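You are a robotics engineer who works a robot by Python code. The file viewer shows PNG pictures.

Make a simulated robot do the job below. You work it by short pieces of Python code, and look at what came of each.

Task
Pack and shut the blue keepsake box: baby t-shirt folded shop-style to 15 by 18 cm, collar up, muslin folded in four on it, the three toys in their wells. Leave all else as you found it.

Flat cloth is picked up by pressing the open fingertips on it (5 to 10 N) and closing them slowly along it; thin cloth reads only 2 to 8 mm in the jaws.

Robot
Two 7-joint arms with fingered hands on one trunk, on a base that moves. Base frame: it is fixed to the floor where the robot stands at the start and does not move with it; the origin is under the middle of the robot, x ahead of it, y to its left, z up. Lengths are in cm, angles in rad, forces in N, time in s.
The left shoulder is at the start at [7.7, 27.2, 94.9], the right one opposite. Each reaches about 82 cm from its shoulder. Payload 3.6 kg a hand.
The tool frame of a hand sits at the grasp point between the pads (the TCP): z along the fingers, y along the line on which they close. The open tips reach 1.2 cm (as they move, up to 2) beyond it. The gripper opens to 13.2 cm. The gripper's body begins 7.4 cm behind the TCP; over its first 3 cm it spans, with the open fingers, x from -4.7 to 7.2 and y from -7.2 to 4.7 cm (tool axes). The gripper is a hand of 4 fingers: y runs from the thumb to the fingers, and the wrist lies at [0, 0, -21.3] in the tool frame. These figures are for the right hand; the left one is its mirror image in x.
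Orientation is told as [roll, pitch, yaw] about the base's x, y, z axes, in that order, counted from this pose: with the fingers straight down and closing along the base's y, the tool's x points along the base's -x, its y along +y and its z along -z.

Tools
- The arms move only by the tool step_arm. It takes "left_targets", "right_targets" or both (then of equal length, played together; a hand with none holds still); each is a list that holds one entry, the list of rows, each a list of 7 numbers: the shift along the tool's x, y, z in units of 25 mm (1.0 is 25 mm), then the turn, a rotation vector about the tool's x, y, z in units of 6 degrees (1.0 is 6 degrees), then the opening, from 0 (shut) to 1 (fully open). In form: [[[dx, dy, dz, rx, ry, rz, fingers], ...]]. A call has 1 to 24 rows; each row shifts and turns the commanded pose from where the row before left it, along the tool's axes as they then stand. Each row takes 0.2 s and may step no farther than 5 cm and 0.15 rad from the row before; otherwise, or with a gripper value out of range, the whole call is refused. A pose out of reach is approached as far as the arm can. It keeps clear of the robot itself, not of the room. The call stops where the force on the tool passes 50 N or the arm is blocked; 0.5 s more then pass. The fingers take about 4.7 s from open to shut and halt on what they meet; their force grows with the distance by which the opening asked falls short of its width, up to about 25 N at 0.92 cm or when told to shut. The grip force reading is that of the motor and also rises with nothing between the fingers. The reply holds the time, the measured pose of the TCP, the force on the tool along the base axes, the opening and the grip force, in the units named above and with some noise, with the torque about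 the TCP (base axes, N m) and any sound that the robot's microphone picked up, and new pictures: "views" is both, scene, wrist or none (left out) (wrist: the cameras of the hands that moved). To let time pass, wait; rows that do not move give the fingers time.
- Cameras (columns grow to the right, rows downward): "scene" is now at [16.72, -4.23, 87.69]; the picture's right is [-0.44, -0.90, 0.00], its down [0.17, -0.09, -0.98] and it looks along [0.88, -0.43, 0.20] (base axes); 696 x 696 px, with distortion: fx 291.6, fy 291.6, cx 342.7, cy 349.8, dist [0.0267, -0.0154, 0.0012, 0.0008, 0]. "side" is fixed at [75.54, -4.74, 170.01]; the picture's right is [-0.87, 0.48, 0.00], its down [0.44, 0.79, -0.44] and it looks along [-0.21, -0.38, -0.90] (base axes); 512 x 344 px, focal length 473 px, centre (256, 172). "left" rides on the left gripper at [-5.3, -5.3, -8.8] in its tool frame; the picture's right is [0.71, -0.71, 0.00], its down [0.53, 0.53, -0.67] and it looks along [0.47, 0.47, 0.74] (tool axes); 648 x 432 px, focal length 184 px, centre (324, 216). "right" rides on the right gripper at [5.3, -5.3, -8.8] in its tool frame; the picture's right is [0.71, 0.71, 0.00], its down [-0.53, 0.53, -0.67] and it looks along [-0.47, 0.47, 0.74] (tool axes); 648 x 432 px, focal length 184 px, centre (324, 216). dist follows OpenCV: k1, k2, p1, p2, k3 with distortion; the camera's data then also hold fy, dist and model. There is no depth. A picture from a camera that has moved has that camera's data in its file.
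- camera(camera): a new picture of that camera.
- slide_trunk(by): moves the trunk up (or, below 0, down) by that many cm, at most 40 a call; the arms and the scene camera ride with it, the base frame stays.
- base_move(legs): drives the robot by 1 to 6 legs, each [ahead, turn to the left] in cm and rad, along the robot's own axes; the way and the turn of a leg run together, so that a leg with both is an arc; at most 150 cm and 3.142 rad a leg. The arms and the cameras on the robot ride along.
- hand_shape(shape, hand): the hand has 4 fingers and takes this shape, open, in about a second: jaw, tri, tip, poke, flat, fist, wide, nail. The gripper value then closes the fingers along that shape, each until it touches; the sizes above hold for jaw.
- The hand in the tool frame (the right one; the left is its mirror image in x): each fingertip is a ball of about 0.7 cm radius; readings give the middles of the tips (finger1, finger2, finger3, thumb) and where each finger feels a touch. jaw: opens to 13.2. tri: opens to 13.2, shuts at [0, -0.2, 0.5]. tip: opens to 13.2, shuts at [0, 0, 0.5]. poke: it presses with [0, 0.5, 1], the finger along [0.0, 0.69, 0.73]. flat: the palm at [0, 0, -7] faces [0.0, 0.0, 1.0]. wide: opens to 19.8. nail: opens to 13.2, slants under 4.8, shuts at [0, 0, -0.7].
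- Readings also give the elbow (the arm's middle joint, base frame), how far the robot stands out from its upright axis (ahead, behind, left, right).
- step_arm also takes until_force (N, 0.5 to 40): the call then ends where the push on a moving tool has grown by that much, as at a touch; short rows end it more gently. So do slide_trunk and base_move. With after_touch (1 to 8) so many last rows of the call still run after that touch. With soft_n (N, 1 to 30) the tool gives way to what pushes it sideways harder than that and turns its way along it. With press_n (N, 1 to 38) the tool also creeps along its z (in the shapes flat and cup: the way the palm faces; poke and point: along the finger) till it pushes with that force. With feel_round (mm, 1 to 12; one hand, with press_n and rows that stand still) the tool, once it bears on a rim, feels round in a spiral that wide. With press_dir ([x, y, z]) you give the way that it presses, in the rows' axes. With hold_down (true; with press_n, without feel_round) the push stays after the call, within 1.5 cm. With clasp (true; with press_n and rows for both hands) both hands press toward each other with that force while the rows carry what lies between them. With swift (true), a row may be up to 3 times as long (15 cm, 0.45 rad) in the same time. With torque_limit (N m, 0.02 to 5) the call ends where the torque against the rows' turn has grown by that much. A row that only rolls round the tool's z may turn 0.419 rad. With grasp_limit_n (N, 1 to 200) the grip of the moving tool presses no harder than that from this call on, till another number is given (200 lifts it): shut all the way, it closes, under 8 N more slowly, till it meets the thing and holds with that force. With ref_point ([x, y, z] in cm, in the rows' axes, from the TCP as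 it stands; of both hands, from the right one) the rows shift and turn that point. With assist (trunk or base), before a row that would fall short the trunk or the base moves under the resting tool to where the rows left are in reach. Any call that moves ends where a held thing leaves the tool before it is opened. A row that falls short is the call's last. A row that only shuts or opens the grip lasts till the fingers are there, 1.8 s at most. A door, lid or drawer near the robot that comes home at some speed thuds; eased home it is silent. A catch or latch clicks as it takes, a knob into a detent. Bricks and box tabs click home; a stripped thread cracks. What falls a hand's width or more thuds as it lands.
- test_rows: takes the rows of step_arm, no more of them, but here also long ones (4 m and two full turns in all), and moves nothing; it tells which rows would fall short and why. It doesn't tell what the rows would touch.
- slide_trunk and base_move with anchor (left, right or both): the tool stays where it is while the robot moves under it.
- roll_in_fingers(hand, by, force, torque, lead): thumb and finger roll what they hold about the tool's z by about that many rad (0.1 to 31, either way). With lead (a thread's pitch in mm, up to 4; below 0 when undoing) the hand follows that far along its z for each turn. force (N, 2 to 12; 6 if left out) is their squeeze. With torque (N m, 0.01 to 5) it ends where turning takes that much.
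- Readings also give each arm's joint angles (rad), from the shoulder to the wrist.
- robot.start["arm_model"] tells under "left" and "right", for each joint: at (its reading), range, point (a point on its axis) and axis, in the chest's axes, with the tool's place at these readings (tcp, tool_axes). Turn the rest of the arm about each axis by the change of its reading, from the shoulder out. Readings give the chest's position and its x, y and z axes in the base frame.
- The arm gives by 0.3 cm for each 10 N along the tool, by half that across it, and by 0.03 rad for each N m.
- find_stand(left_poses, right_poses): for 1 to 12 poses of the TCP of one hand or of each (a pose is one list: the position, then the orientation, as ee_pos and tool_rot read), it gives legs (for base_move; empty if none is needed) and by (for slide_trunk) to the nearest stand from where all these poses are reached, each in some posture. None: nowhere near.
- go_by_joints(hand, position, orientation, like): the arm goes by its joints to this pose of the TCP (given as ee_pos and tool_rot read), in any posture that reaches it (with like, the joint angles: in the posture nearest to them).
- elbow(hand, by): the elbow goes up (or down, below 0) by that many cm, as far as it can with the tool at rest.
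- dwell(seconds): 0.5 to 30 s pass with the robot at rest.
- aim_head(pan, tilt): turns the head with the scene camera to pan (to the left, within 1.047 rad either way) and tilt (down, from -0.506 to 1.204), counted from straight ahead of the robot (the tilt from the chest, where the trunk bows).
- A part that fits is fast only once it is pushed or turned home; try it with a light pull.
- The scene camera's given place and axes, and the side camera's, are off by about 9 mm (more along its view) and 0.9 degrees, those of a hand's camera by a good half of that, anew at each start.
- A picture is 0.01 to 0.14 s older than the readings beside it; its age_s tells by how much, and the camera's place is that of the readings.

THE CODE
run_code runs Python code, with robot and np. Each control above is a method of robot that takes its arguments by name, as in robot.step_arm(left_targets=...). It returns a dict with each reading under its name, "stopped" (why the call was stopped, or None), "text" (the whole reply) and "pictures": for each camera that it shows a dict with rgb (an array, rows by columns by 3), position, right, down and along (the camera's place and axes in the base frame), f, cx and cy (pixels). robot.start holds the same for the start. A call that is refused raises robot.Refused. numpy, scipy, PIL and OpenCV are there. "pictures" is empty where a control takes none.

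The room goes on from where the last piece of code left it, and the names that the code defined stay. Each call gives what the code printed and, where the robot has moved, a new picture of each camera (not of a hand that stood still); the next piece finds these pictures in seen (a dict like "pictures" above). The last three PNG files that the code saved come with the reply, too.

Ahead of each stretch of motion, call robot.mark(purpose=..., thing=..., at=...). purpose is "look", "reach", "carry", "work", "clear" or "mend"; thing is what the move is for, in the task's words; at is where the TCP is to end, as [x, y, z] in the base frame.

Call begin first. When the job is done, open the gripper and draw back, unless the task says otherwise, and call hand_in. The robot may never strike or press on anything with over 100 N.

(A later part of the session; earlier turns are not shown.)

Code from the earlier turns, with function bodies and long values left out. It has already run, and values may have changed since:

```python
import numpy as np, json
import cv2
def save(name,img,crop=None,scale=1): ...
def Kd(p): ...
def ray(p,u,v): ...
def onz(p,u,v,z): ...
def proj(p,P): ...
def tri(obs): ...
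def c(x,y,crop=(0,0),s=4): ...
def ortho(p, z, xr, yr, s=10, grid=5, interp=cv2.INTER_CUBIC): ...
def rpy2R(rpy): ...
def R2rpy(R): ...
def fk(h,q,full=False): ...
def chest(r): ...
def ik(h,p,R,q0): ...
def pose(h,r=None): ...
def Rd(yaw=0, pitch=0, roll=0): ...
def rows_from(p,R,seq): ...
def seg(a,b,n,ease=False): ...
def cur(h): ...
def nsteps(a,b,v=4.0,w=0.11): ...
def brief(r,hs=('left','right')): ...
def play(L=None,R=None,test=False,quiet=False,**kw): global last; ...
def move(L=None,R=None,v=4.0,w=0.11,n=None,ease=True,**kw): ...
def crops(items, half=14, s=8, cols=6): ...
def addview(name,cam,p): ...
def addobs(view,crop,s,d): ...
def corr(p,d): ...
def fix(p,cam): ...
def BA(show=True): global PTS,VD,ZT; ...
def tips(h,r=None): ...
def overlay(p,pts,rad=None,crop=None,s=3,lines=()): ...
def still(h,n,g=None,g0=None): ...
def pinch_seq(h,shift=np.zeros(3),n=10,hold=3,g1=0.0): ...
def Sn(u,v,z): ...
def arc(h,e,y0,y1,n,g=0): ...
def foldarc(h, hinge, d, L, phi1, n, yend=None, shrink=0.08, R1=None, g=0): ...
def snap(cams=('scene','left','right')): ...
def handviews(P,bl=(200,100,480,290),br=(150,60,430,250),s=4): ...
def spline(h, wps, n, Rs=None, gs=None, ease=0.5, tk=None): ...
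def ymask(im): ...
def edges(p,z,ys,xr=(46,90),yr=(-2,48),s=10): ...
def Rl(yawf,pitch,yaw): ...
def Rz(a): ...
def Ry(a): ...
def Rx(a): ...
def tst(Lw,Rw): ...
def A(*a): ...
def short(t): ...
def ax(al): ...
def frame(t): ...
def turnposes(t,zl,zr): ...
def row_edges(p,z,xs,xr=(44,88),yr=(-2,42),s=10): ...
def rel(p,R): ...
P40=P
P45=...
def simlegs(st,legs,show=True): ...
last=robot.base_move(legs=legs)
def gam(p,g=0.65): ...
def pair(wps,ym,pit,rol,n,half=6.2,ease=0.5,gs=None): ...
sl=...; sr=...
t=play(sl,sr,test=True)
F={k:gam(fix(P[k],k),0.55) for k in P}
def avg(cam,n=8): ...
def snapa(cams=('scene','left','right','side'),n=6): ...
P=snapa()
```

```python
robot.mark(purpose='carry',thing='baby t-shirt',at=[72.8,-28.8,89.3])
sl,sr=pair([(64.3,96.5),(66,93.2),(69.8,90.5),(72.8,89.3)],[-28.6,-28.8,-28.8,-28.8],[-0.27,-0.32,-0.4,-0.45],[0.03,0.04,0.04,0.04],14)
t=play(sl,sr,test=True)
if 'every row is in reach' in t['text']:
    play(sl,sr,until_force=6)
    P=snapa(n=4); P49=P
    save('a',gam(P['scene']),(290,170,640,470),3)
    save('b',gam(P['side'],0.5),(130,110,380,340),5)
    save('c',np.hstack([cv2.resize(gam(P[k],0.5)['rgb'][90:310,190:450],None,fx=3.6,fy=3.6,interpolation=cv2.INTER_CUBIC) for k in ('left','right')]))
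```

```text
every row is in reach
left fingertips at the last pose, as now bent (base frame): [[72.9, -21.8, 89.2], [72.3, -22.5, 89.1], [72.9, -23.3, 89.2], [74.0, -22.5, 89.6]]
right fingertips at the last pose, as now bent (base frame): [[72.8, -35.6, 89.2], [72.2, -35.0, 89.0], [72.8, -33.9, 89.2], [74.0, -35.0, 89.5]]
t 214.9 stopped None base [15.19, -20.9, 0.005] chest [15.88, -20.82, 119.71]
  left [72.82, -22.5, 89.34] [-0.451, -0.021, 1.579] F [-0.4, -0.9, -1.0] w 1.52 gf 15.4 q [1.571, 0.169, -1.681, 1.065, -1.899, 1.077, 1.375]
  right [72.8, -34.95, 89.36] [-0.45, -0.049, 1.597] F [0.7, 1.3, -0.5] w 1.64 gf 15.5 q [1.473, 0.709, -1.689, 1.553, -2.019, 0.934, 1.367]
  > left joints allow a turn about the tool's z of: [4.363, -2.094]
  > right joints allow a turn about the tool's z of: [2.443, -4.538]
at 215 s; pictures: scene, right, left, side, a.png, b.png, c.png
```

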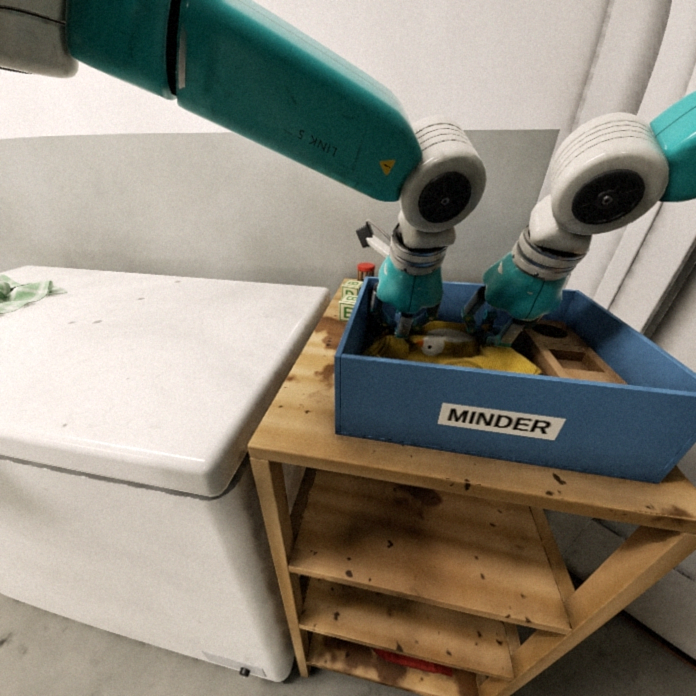

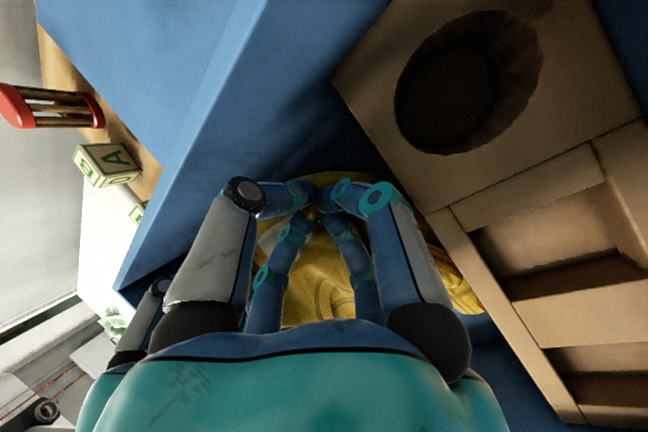

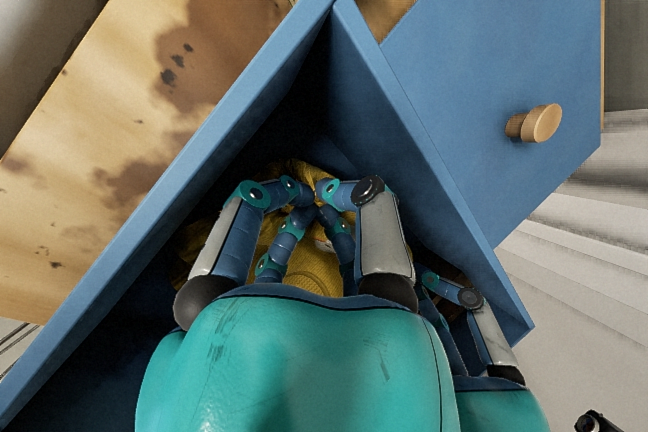

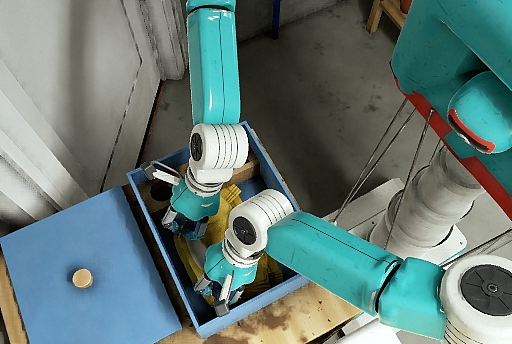

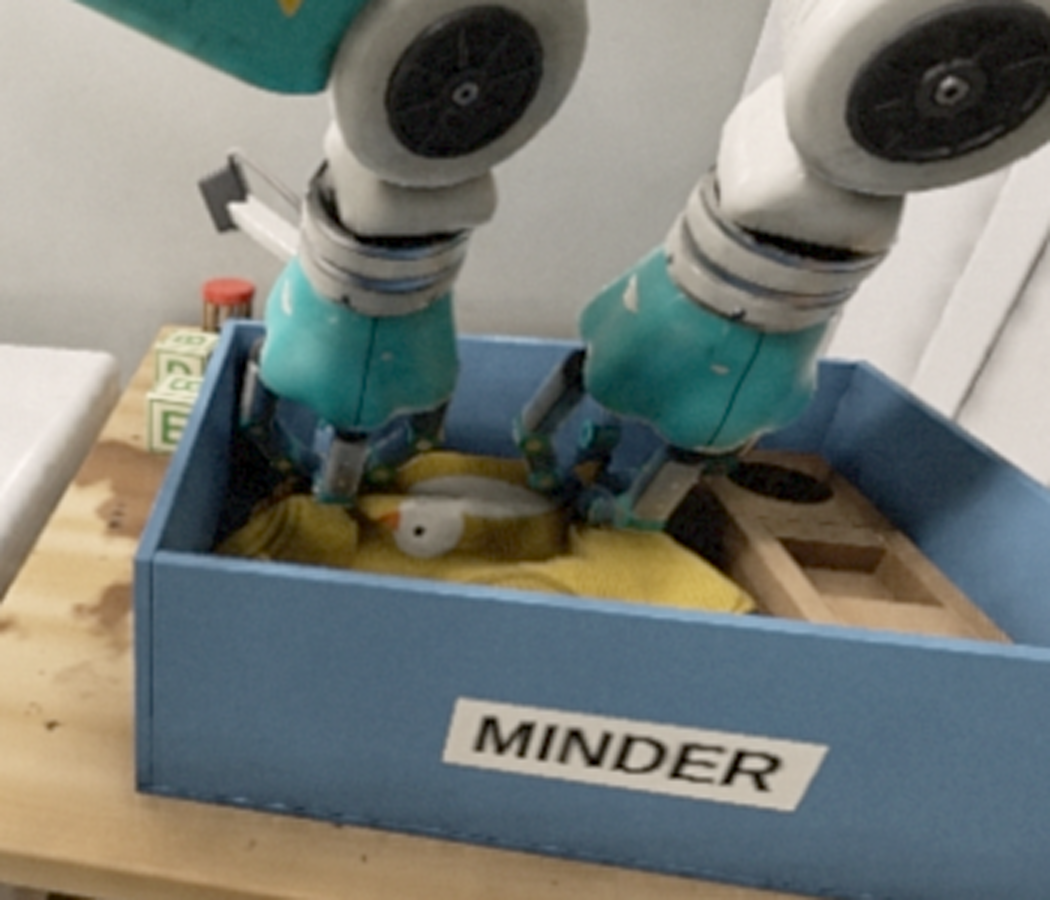

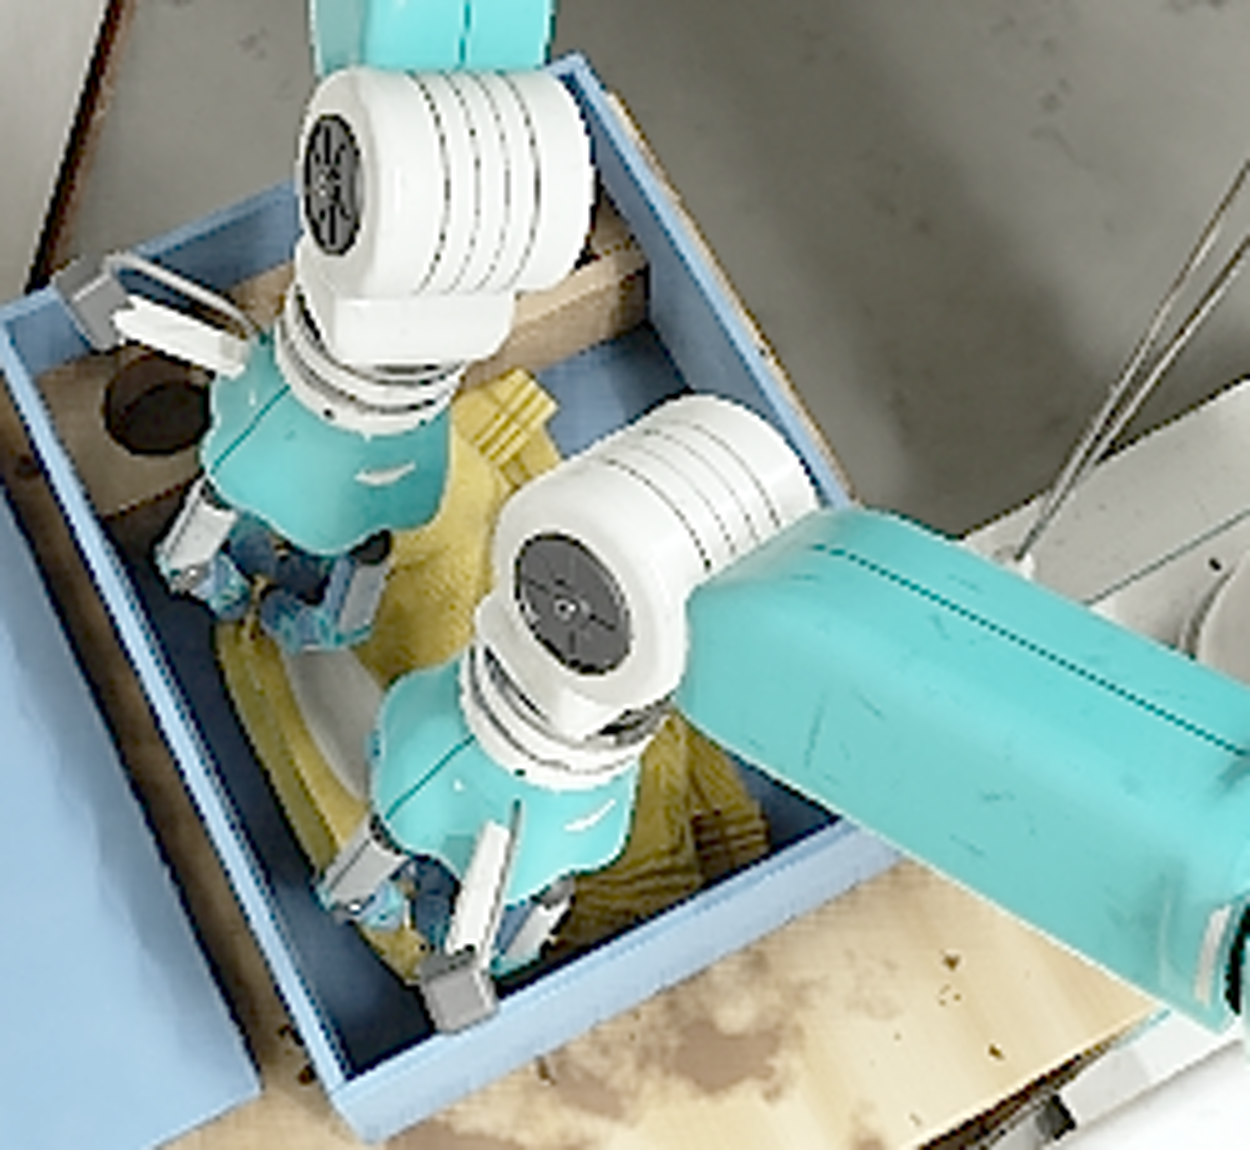

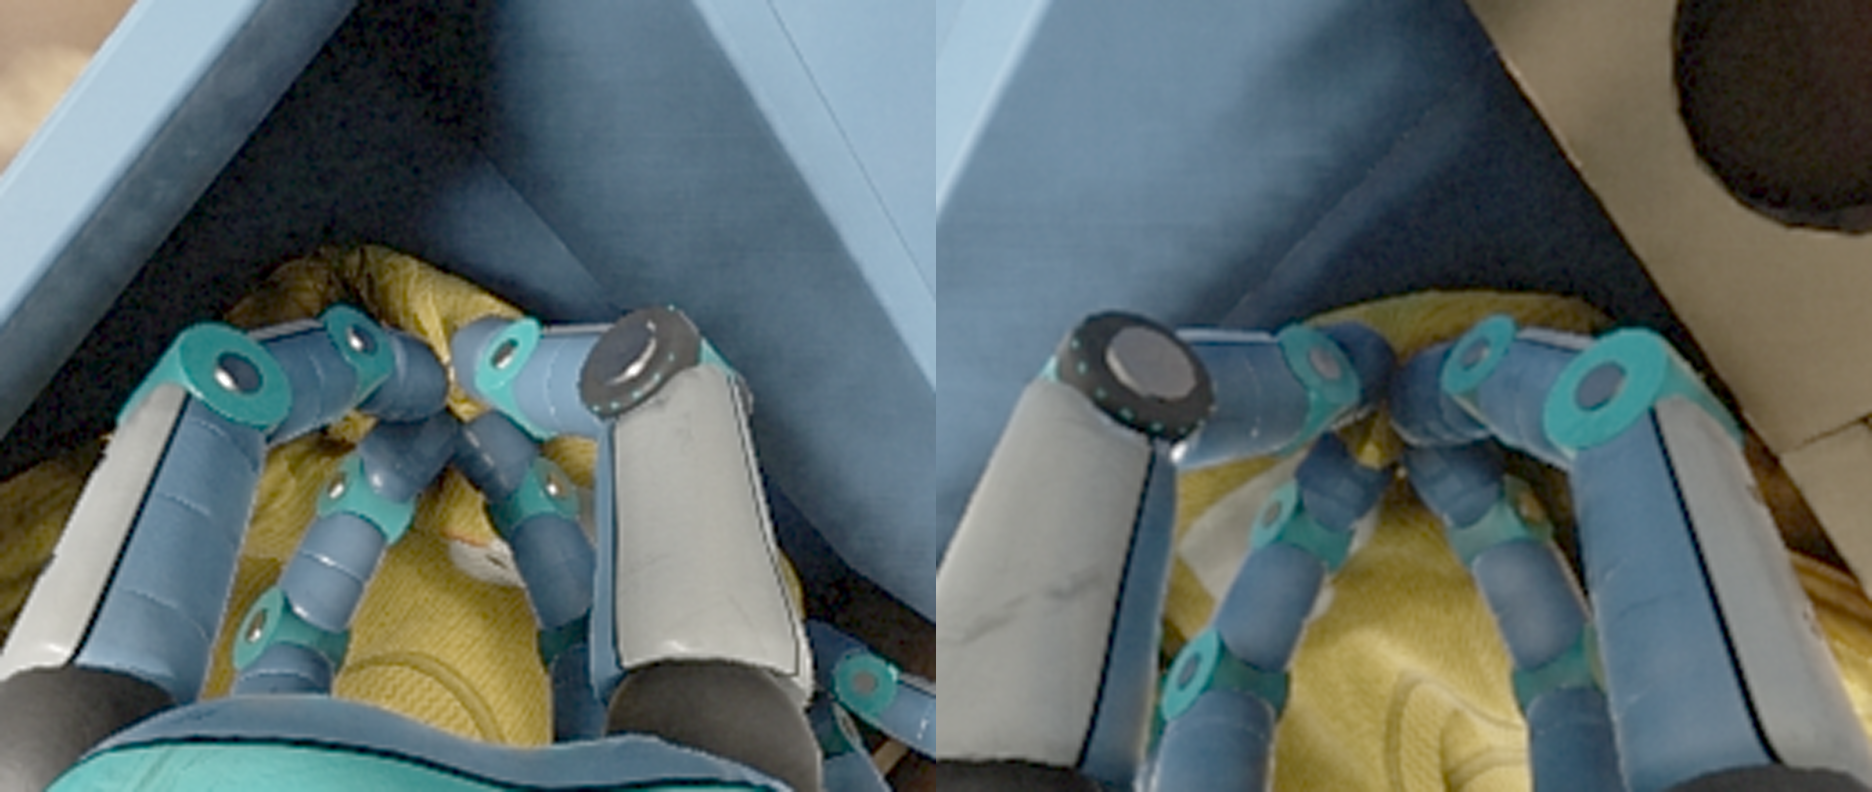

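```python
F={k:gam(fix(P[k],k),0.5) for k in P}
save('a',np.hstack([ortho(F[k],86.0,(52,80),(-44,-14),22,grid=2) for k in ('side','left','right')]))
```

```text
at 215 s; pictures: a.png
```

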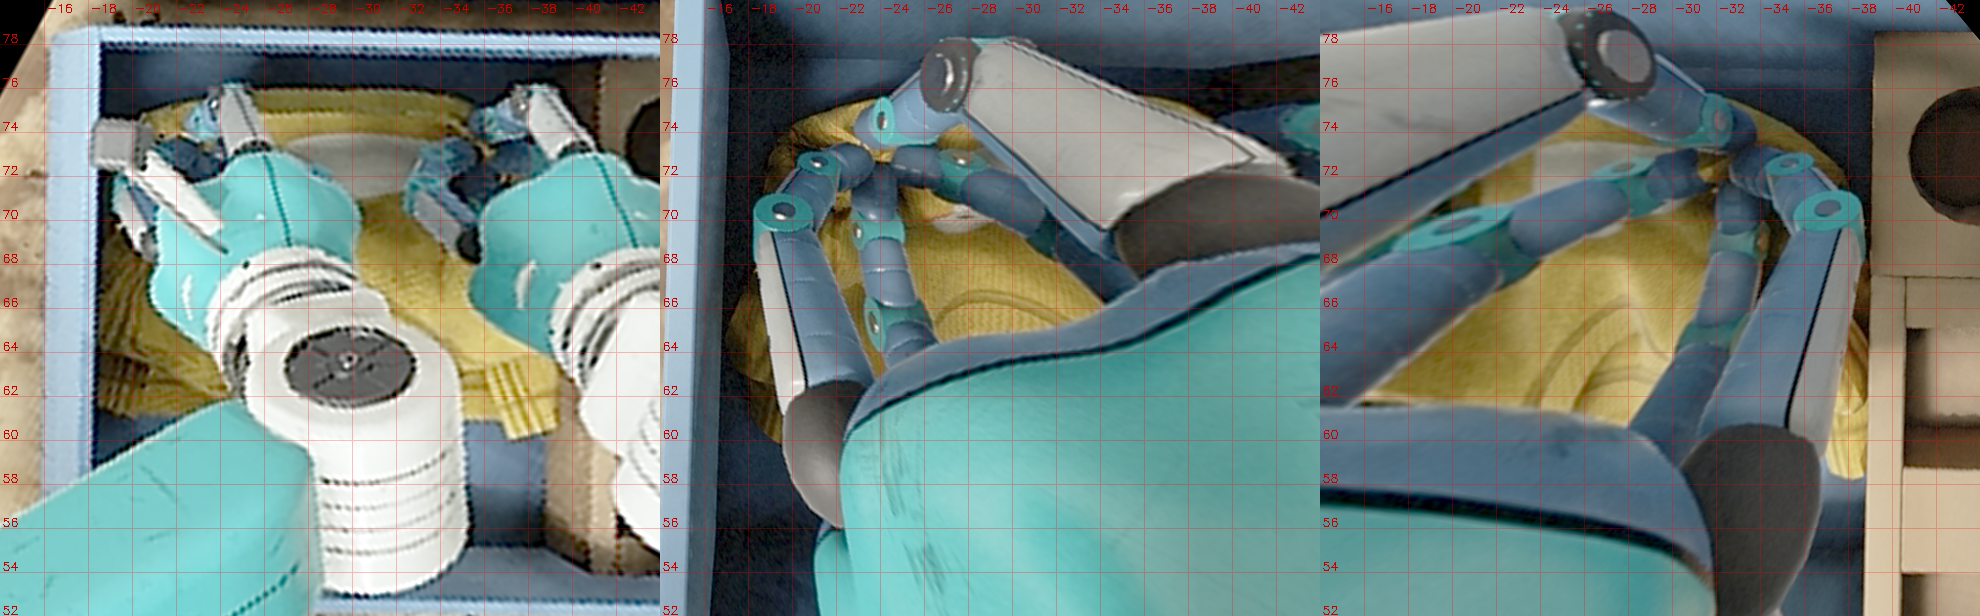

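```python
robot.mark(purpose='mend',thing='baby t-shirt',at=[58,-21,115])
sl,sr=pair([(70,93),(66,101),(63.5,112),(59,115)],[-28.6,-28.2,-27,-21.5],[-0.38,-0.25,-0.1,-0.05],[0.03,0.02,0,0],16)
t=play(sl,sr,test=True)
if 'every row is in reach' in t['text']:
    play(sl,sr)
for legs in ([[-5,1.55],[39,0],[2,-1.15],[9,-0.4]],[[-6,1.55],[38,0],[3,-1.1],[10,-0.45]]):
    simlegs(last['robot x, y, heading'],legs); print()
```

```text
every row is in reach
left fingertips at the last pose, as now bent (base frame): [[58.9, -14.8, 114.8], [58.4, -15.5, 115.0], [58.9, -16.3, 114.9], [60.1, -15.5, 114.7]]
right fingertips at the last pose, as now bent (base frame): [[59.0, -28.2, 114.9], [58.3, -27.7, 114.9], [59.0, -26.6, 114.8], [60.1, -27.7, 114.6]]
t 218.6 stopped None base [15.19, -20.9, 0.005] chest [15.86, -20.81, 119.82]
  left [58.97, -15.44, 115.05] [-0.054, 0.012, 1.574] F [-0.3, -0.6, -0.2] w 1.52 gf 15.0 q [1.874, 0.658, -1.307, 1.587, -1.253, 1.604, 1.33]
  right [59.0, -27.71, 115.02] [-0.054, -0.017, 1.568] F [0.4, 0.2, -0.6] w 1.62 gf 15.1 q [1.937, 0.745, -1.417, 1.648, -1.183, 1.52, 1.306]
  > left joints allow a turn about the tool's z of: [4.363, -1.745]
  > right joints allow a turn about the tool's z of: [2.443, -4.363]
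12.0 -24.1 1.56 clear 4.3
12.6 14.9 1.56 clear 4.3
13.7 16.5 0.41 clear 1.7
22.4 18.3 0.0 clear 1.7

11.3 -24.7 1.56 clear 4.7
11.9 13.3 1.56 clear 4.7
13.5 15.7 0.46 clear 2.0
23.1 18.0 0.01 clear 1.2
at 219 s; pictures: scene, right, left, side
```

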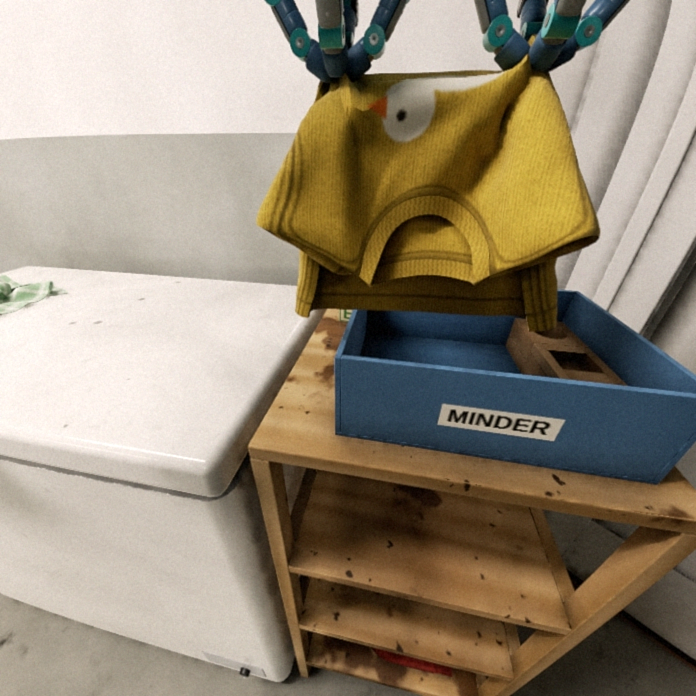

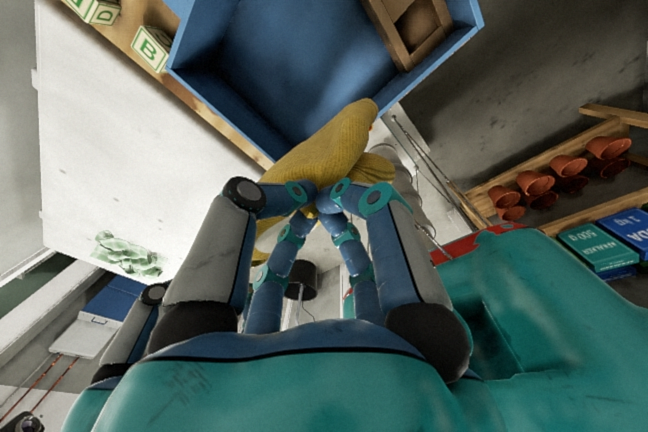

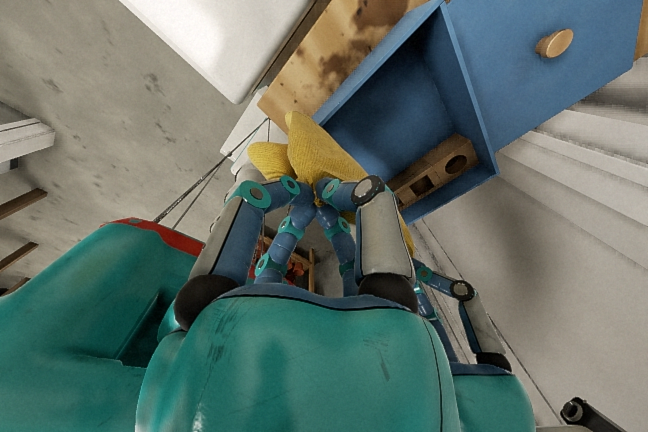

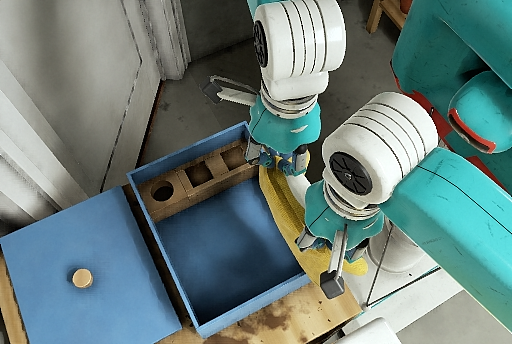

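```python
r1=fix(P45['right'],'right'); r2=fix(seen['right'],'right')
print(tri([(r1,325,258),(r2,300,276)]))
save('a',np.vstack([P40['left']['rgb'],P40['right']['rgb']]),None,1.6)
save('b',np.hstack([ortho(fix(P40['left'],'left'),0,(-60,60),(-40,140),4,grid=20),ortho(fix(P45['left'],'left'),0,(-60,60),(-40,140),4,grid=20)]))
```

```text
(array([-49.95, 130.72,   5.69]), [1.16, 1.16])
at 219 s; pictures: a.png, b.png
```

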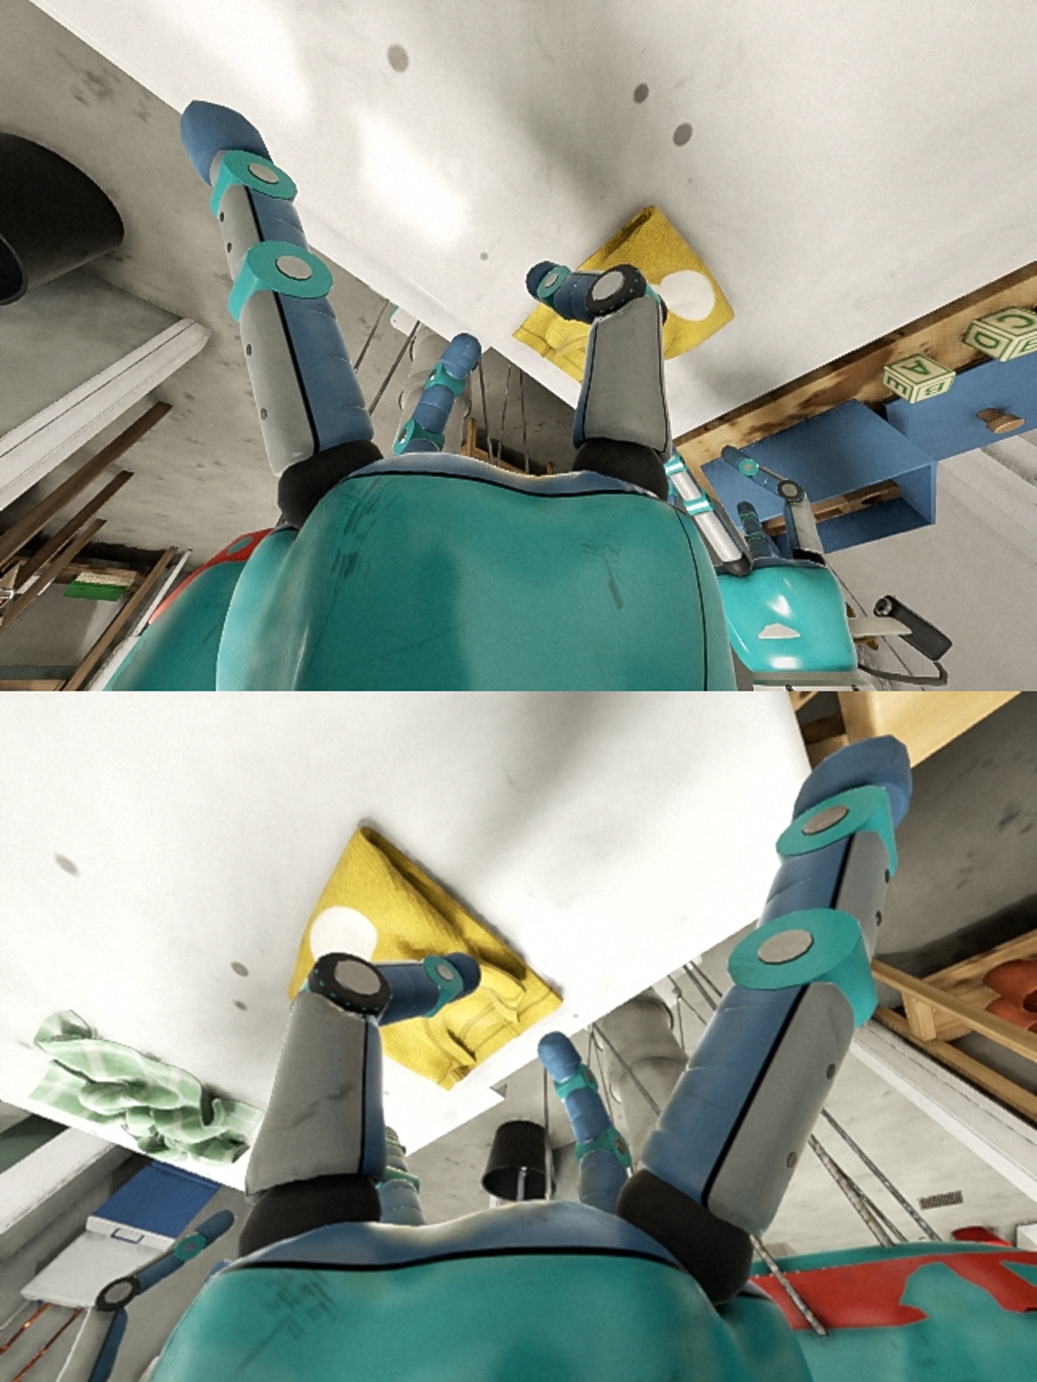

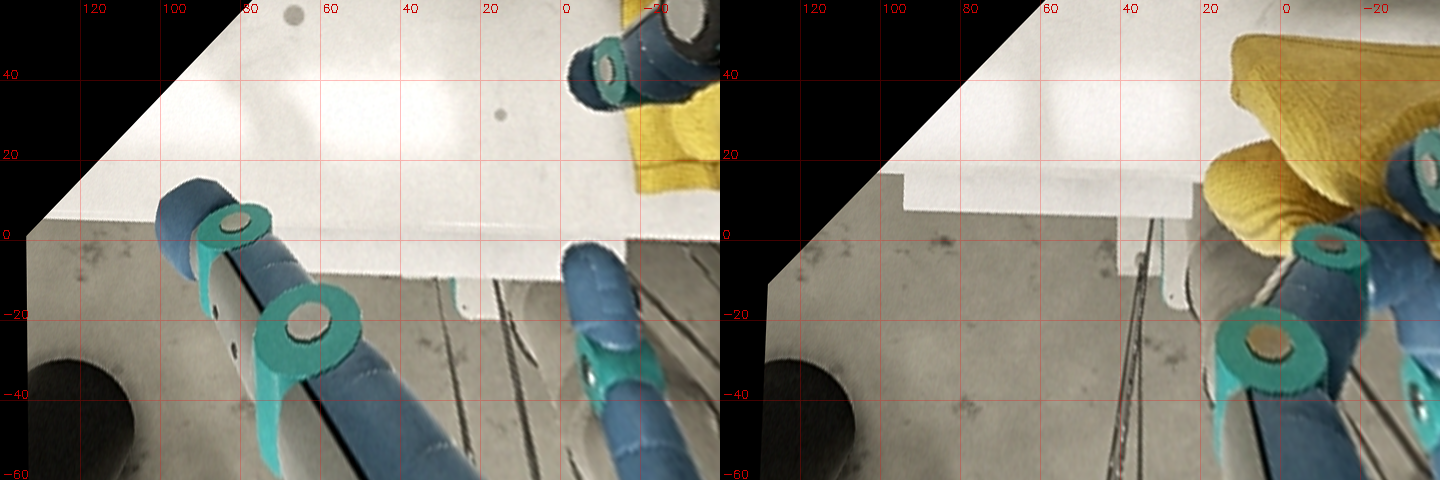

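```python
legs=[[-6,1.55],[38,0],[1.5,-1.25],[10,-0.3]]
simlegs(last['robot x, y, heading'],legs)
robot.mark(purpose='mend',thing='baby t-shirt',at=[66,17,115])
last=robot.base_move(legs=legs); brief(last)
```

```text
11.3 -24.7 1.56 clear 4.7
11.9 13.3 1.56 clear 4.7
12.8 14.4 0.31 clear 2.5
22.6 15.9 0.01 clear 1.8
t 234.0 stopped stopped in leg 4: the robot was blocked (base on something outside, ahead, 0.10 m up); the commanded pose is now the measured one base [21.97, 17.11, 0.012] chest [22.56, 17.13, 119.82]
  left [65.64, 22.52, 114.96] [-0.049, 0.01, 1.576] F [-0.1, -0.5, -0.5] w 1.42 gf 14.8 q [1.874, 0.654, -1.307, 1.583, -1.251, 1.606, 1.328]
  right [65.7, 10.21, 114.94] [-0.051, -0.015, 1.569] F [0.5, 0.5, -0.6] w 1.46 gf 15.3 q [1.936, 0.747, -1.417, 1.649, -1.182, 1.522, 1.304]
  > stops so far: 1
  > stopped in leg 4: the robot was blocked (base on something outside, ahead, 0.10 m up); the commanded pose is now the measured one
at 234 s; pictures: scene, right, left, side
```

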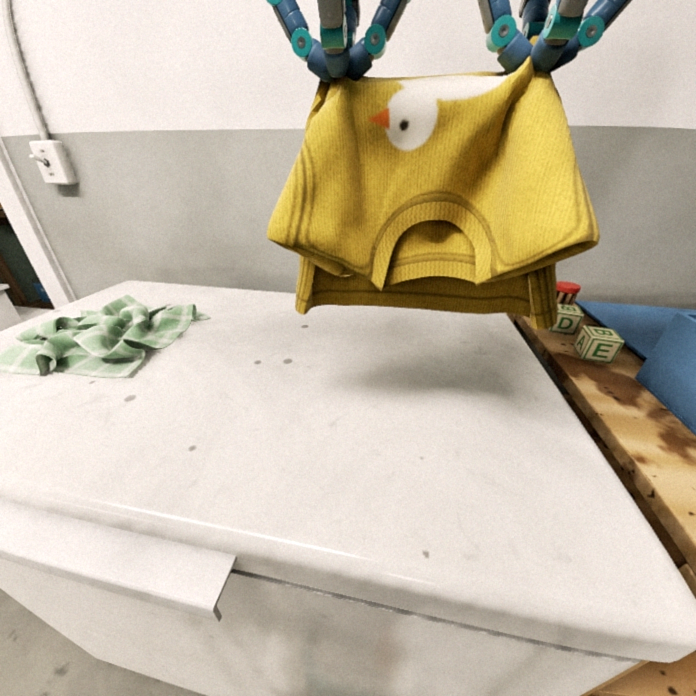

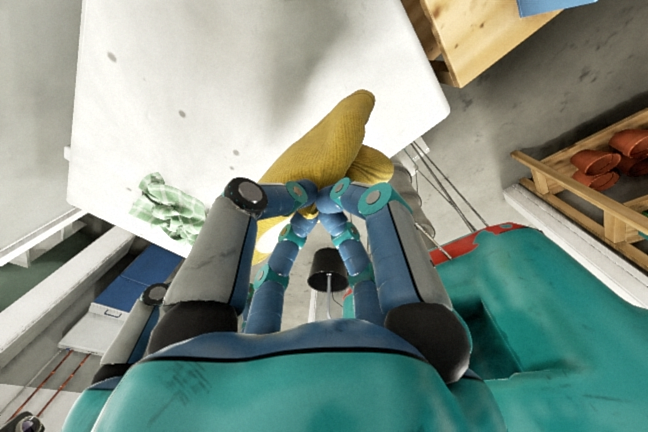

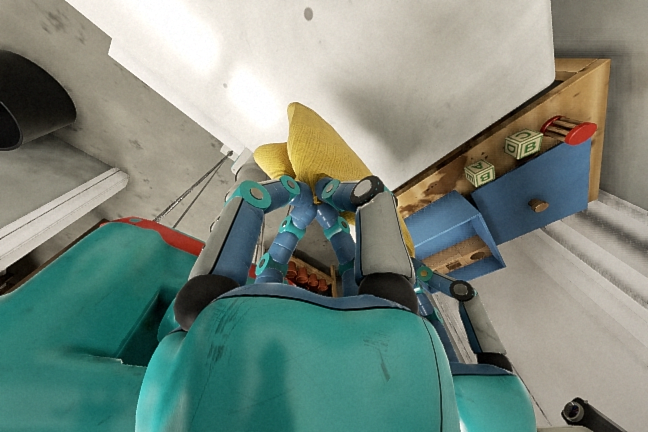

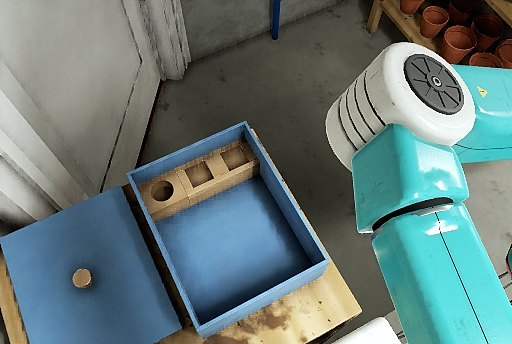

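```python
robot.mark(purpose='mend',thing='baby t-shirt',at=[72,19,87.6])
sl,sr=pair([(58,109),(56.5,104),(60,99.5),(65.5,93.5),(70,89.3),(72,87.6)],[18,19,19,19,19,19],[-0.03,0,0,0,0,0],[0]*6,22)
t=play(sl,sr,test=True)
if 'every row is in reach' in t['text']:
    play(sl,sr)
    P=snap(); P50=P
    save('a',P['scene'],(200,270,520,550),4)
```

```text
every row is in reach
left fingertips at the last pose, as now bent (base frame): [[71.9, 25.9, 87.4], [71.4, 25.2, 87.6], [71.8, 24.4, 87.4], [73.0, 25.2, 87.2]]
right fingertips at the last pose, as now bent (base frame): [[71.9, 12.3, 87.5], [71.2, 12.9, 87.4], [71.9, 13.9, 87.4], [73.0, 12.9, 87.2]]
t 238.9 stopped None base [21.93, 17.1, 0.012] chest [22.31, 17.14, 119.84]
  left [71.8, 25.24, 87.68] [-0.002, 0.013, 1.575] F [-0.6, -0.4, 0.7] w 1.4 gf 14.9 q [1.436, 0.468, -1.541, 1.306, -1.583, 1.251, 1.112]
  right [71.81, 12.89, 87.67] [0.0, -0.011, 1.576] F [0.0, 0.0, -0.4] w 1.46 gf 14.9 q [1.513, 0.389, -1.642, 1.237, -1.48, 1.19, 1.133]
  > left joints allow a turn about the tool's z of: [4.014, -1.92]
  > right joints allow a turn about the tool's z of: [1.92, -4.014]
  > stops so far: 1
at 239 s; pictures: scene, right, left, side, a.png
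```

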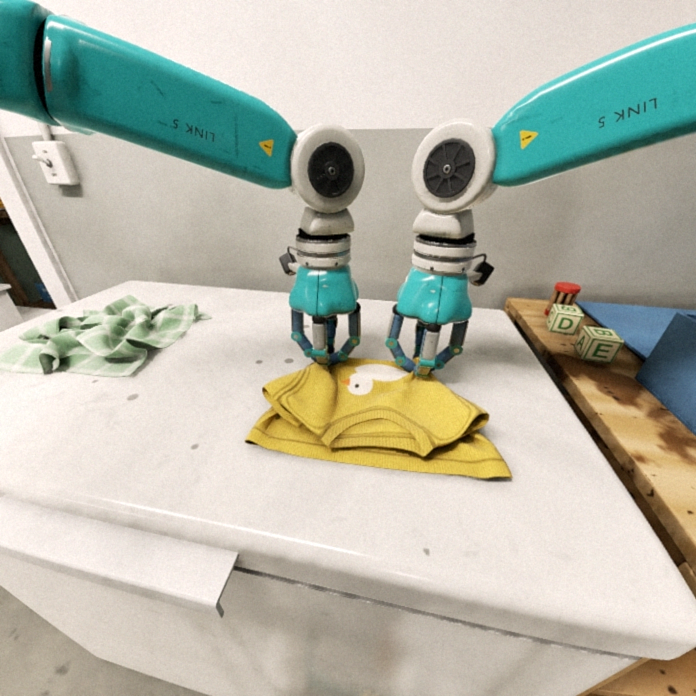

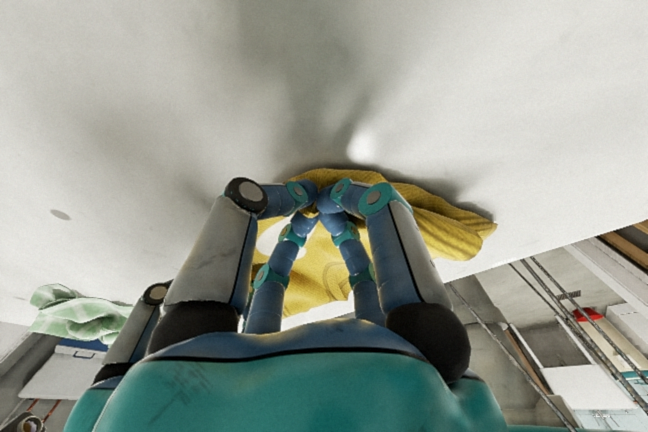

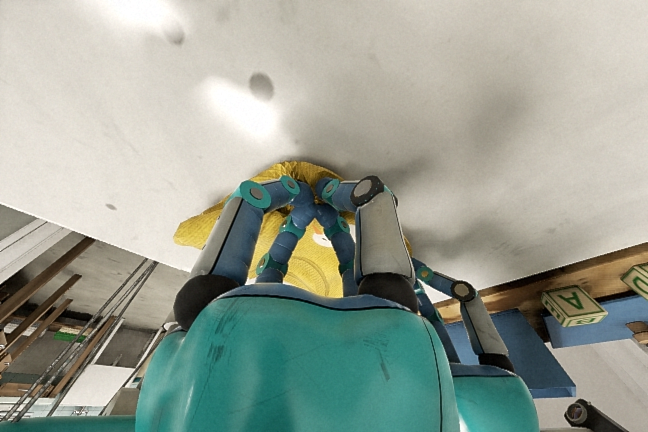

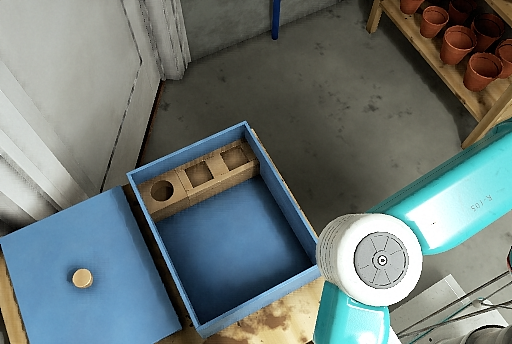

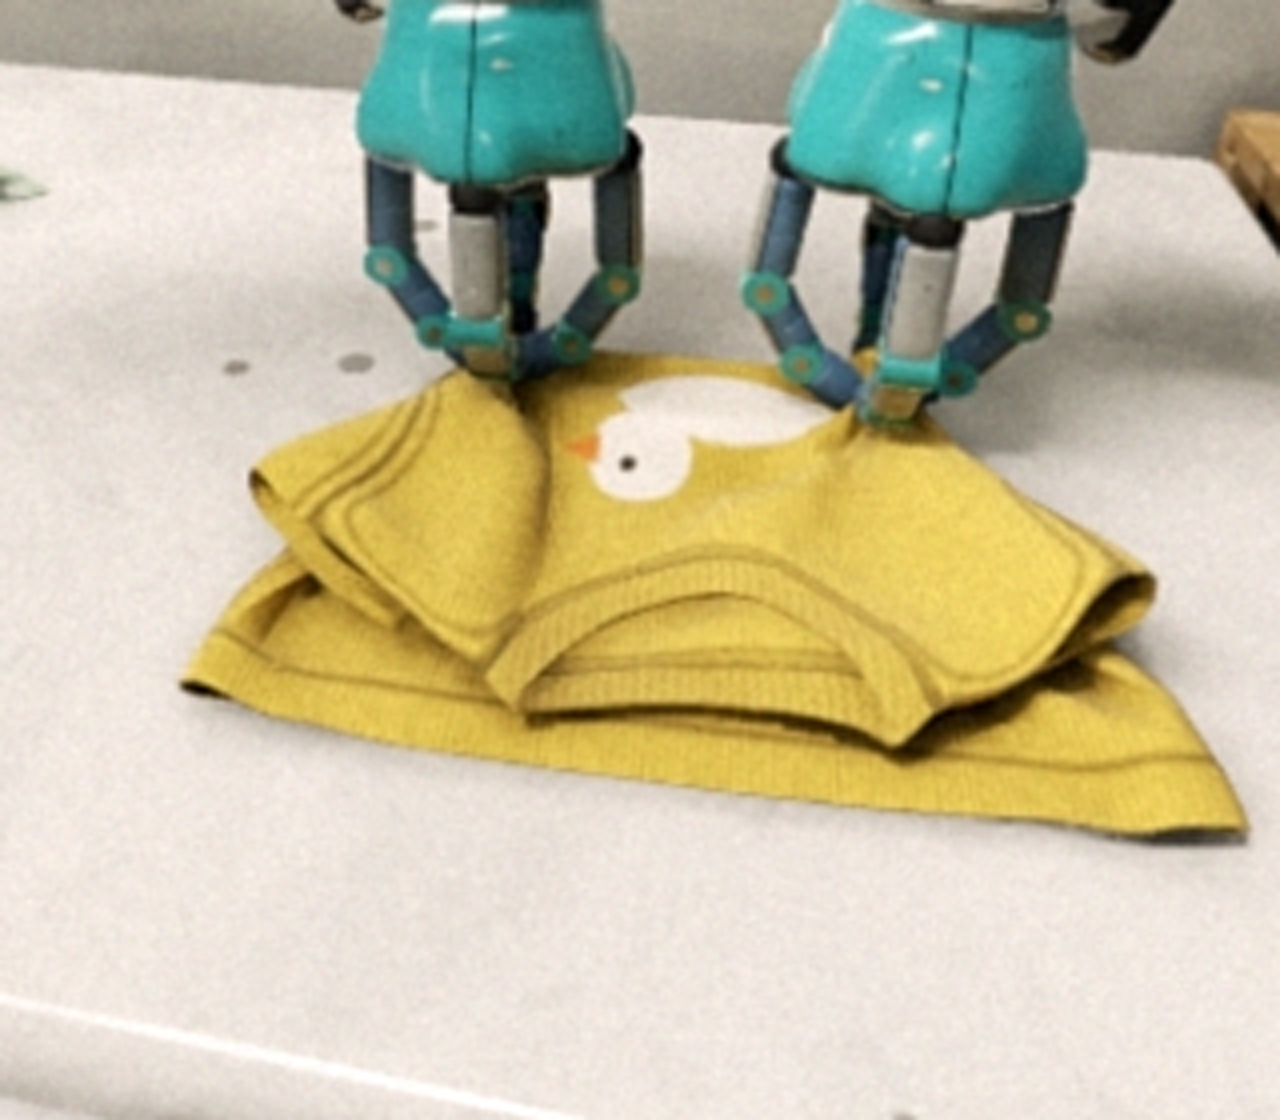

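```python
names=[n for n in sorted([k for k in globals() if k[0]=='P' and k[1:].isdigit()],key=lambda s:int(s[1:]))]
tiles=[]
for n in names:
    if int(n[1:])>36: break
    Q=globals()[n]
    if isinstance(Q,dict) and 'scene' in Q:
        im=ortho(fix(Q['scene'],'scene'),85.3,(48,98),(-6,50),5.5,grid=0)
        cv2.putText(im,n,(5,15),0,0.6,(255,0,0),2); tiles.append(im)
print(len(tiles),tiles[0].shape)
while len(tiles)%6: tiles.append(np.zeros_like(tiles[0]))
big=np.vstack([np.hstack(tiles[i:i+6]) for i in range(0,len(tiles),6)])
save('a',big)
```

```text
37 (275, 308, 3)
at 239 s; pictures: a.png
```

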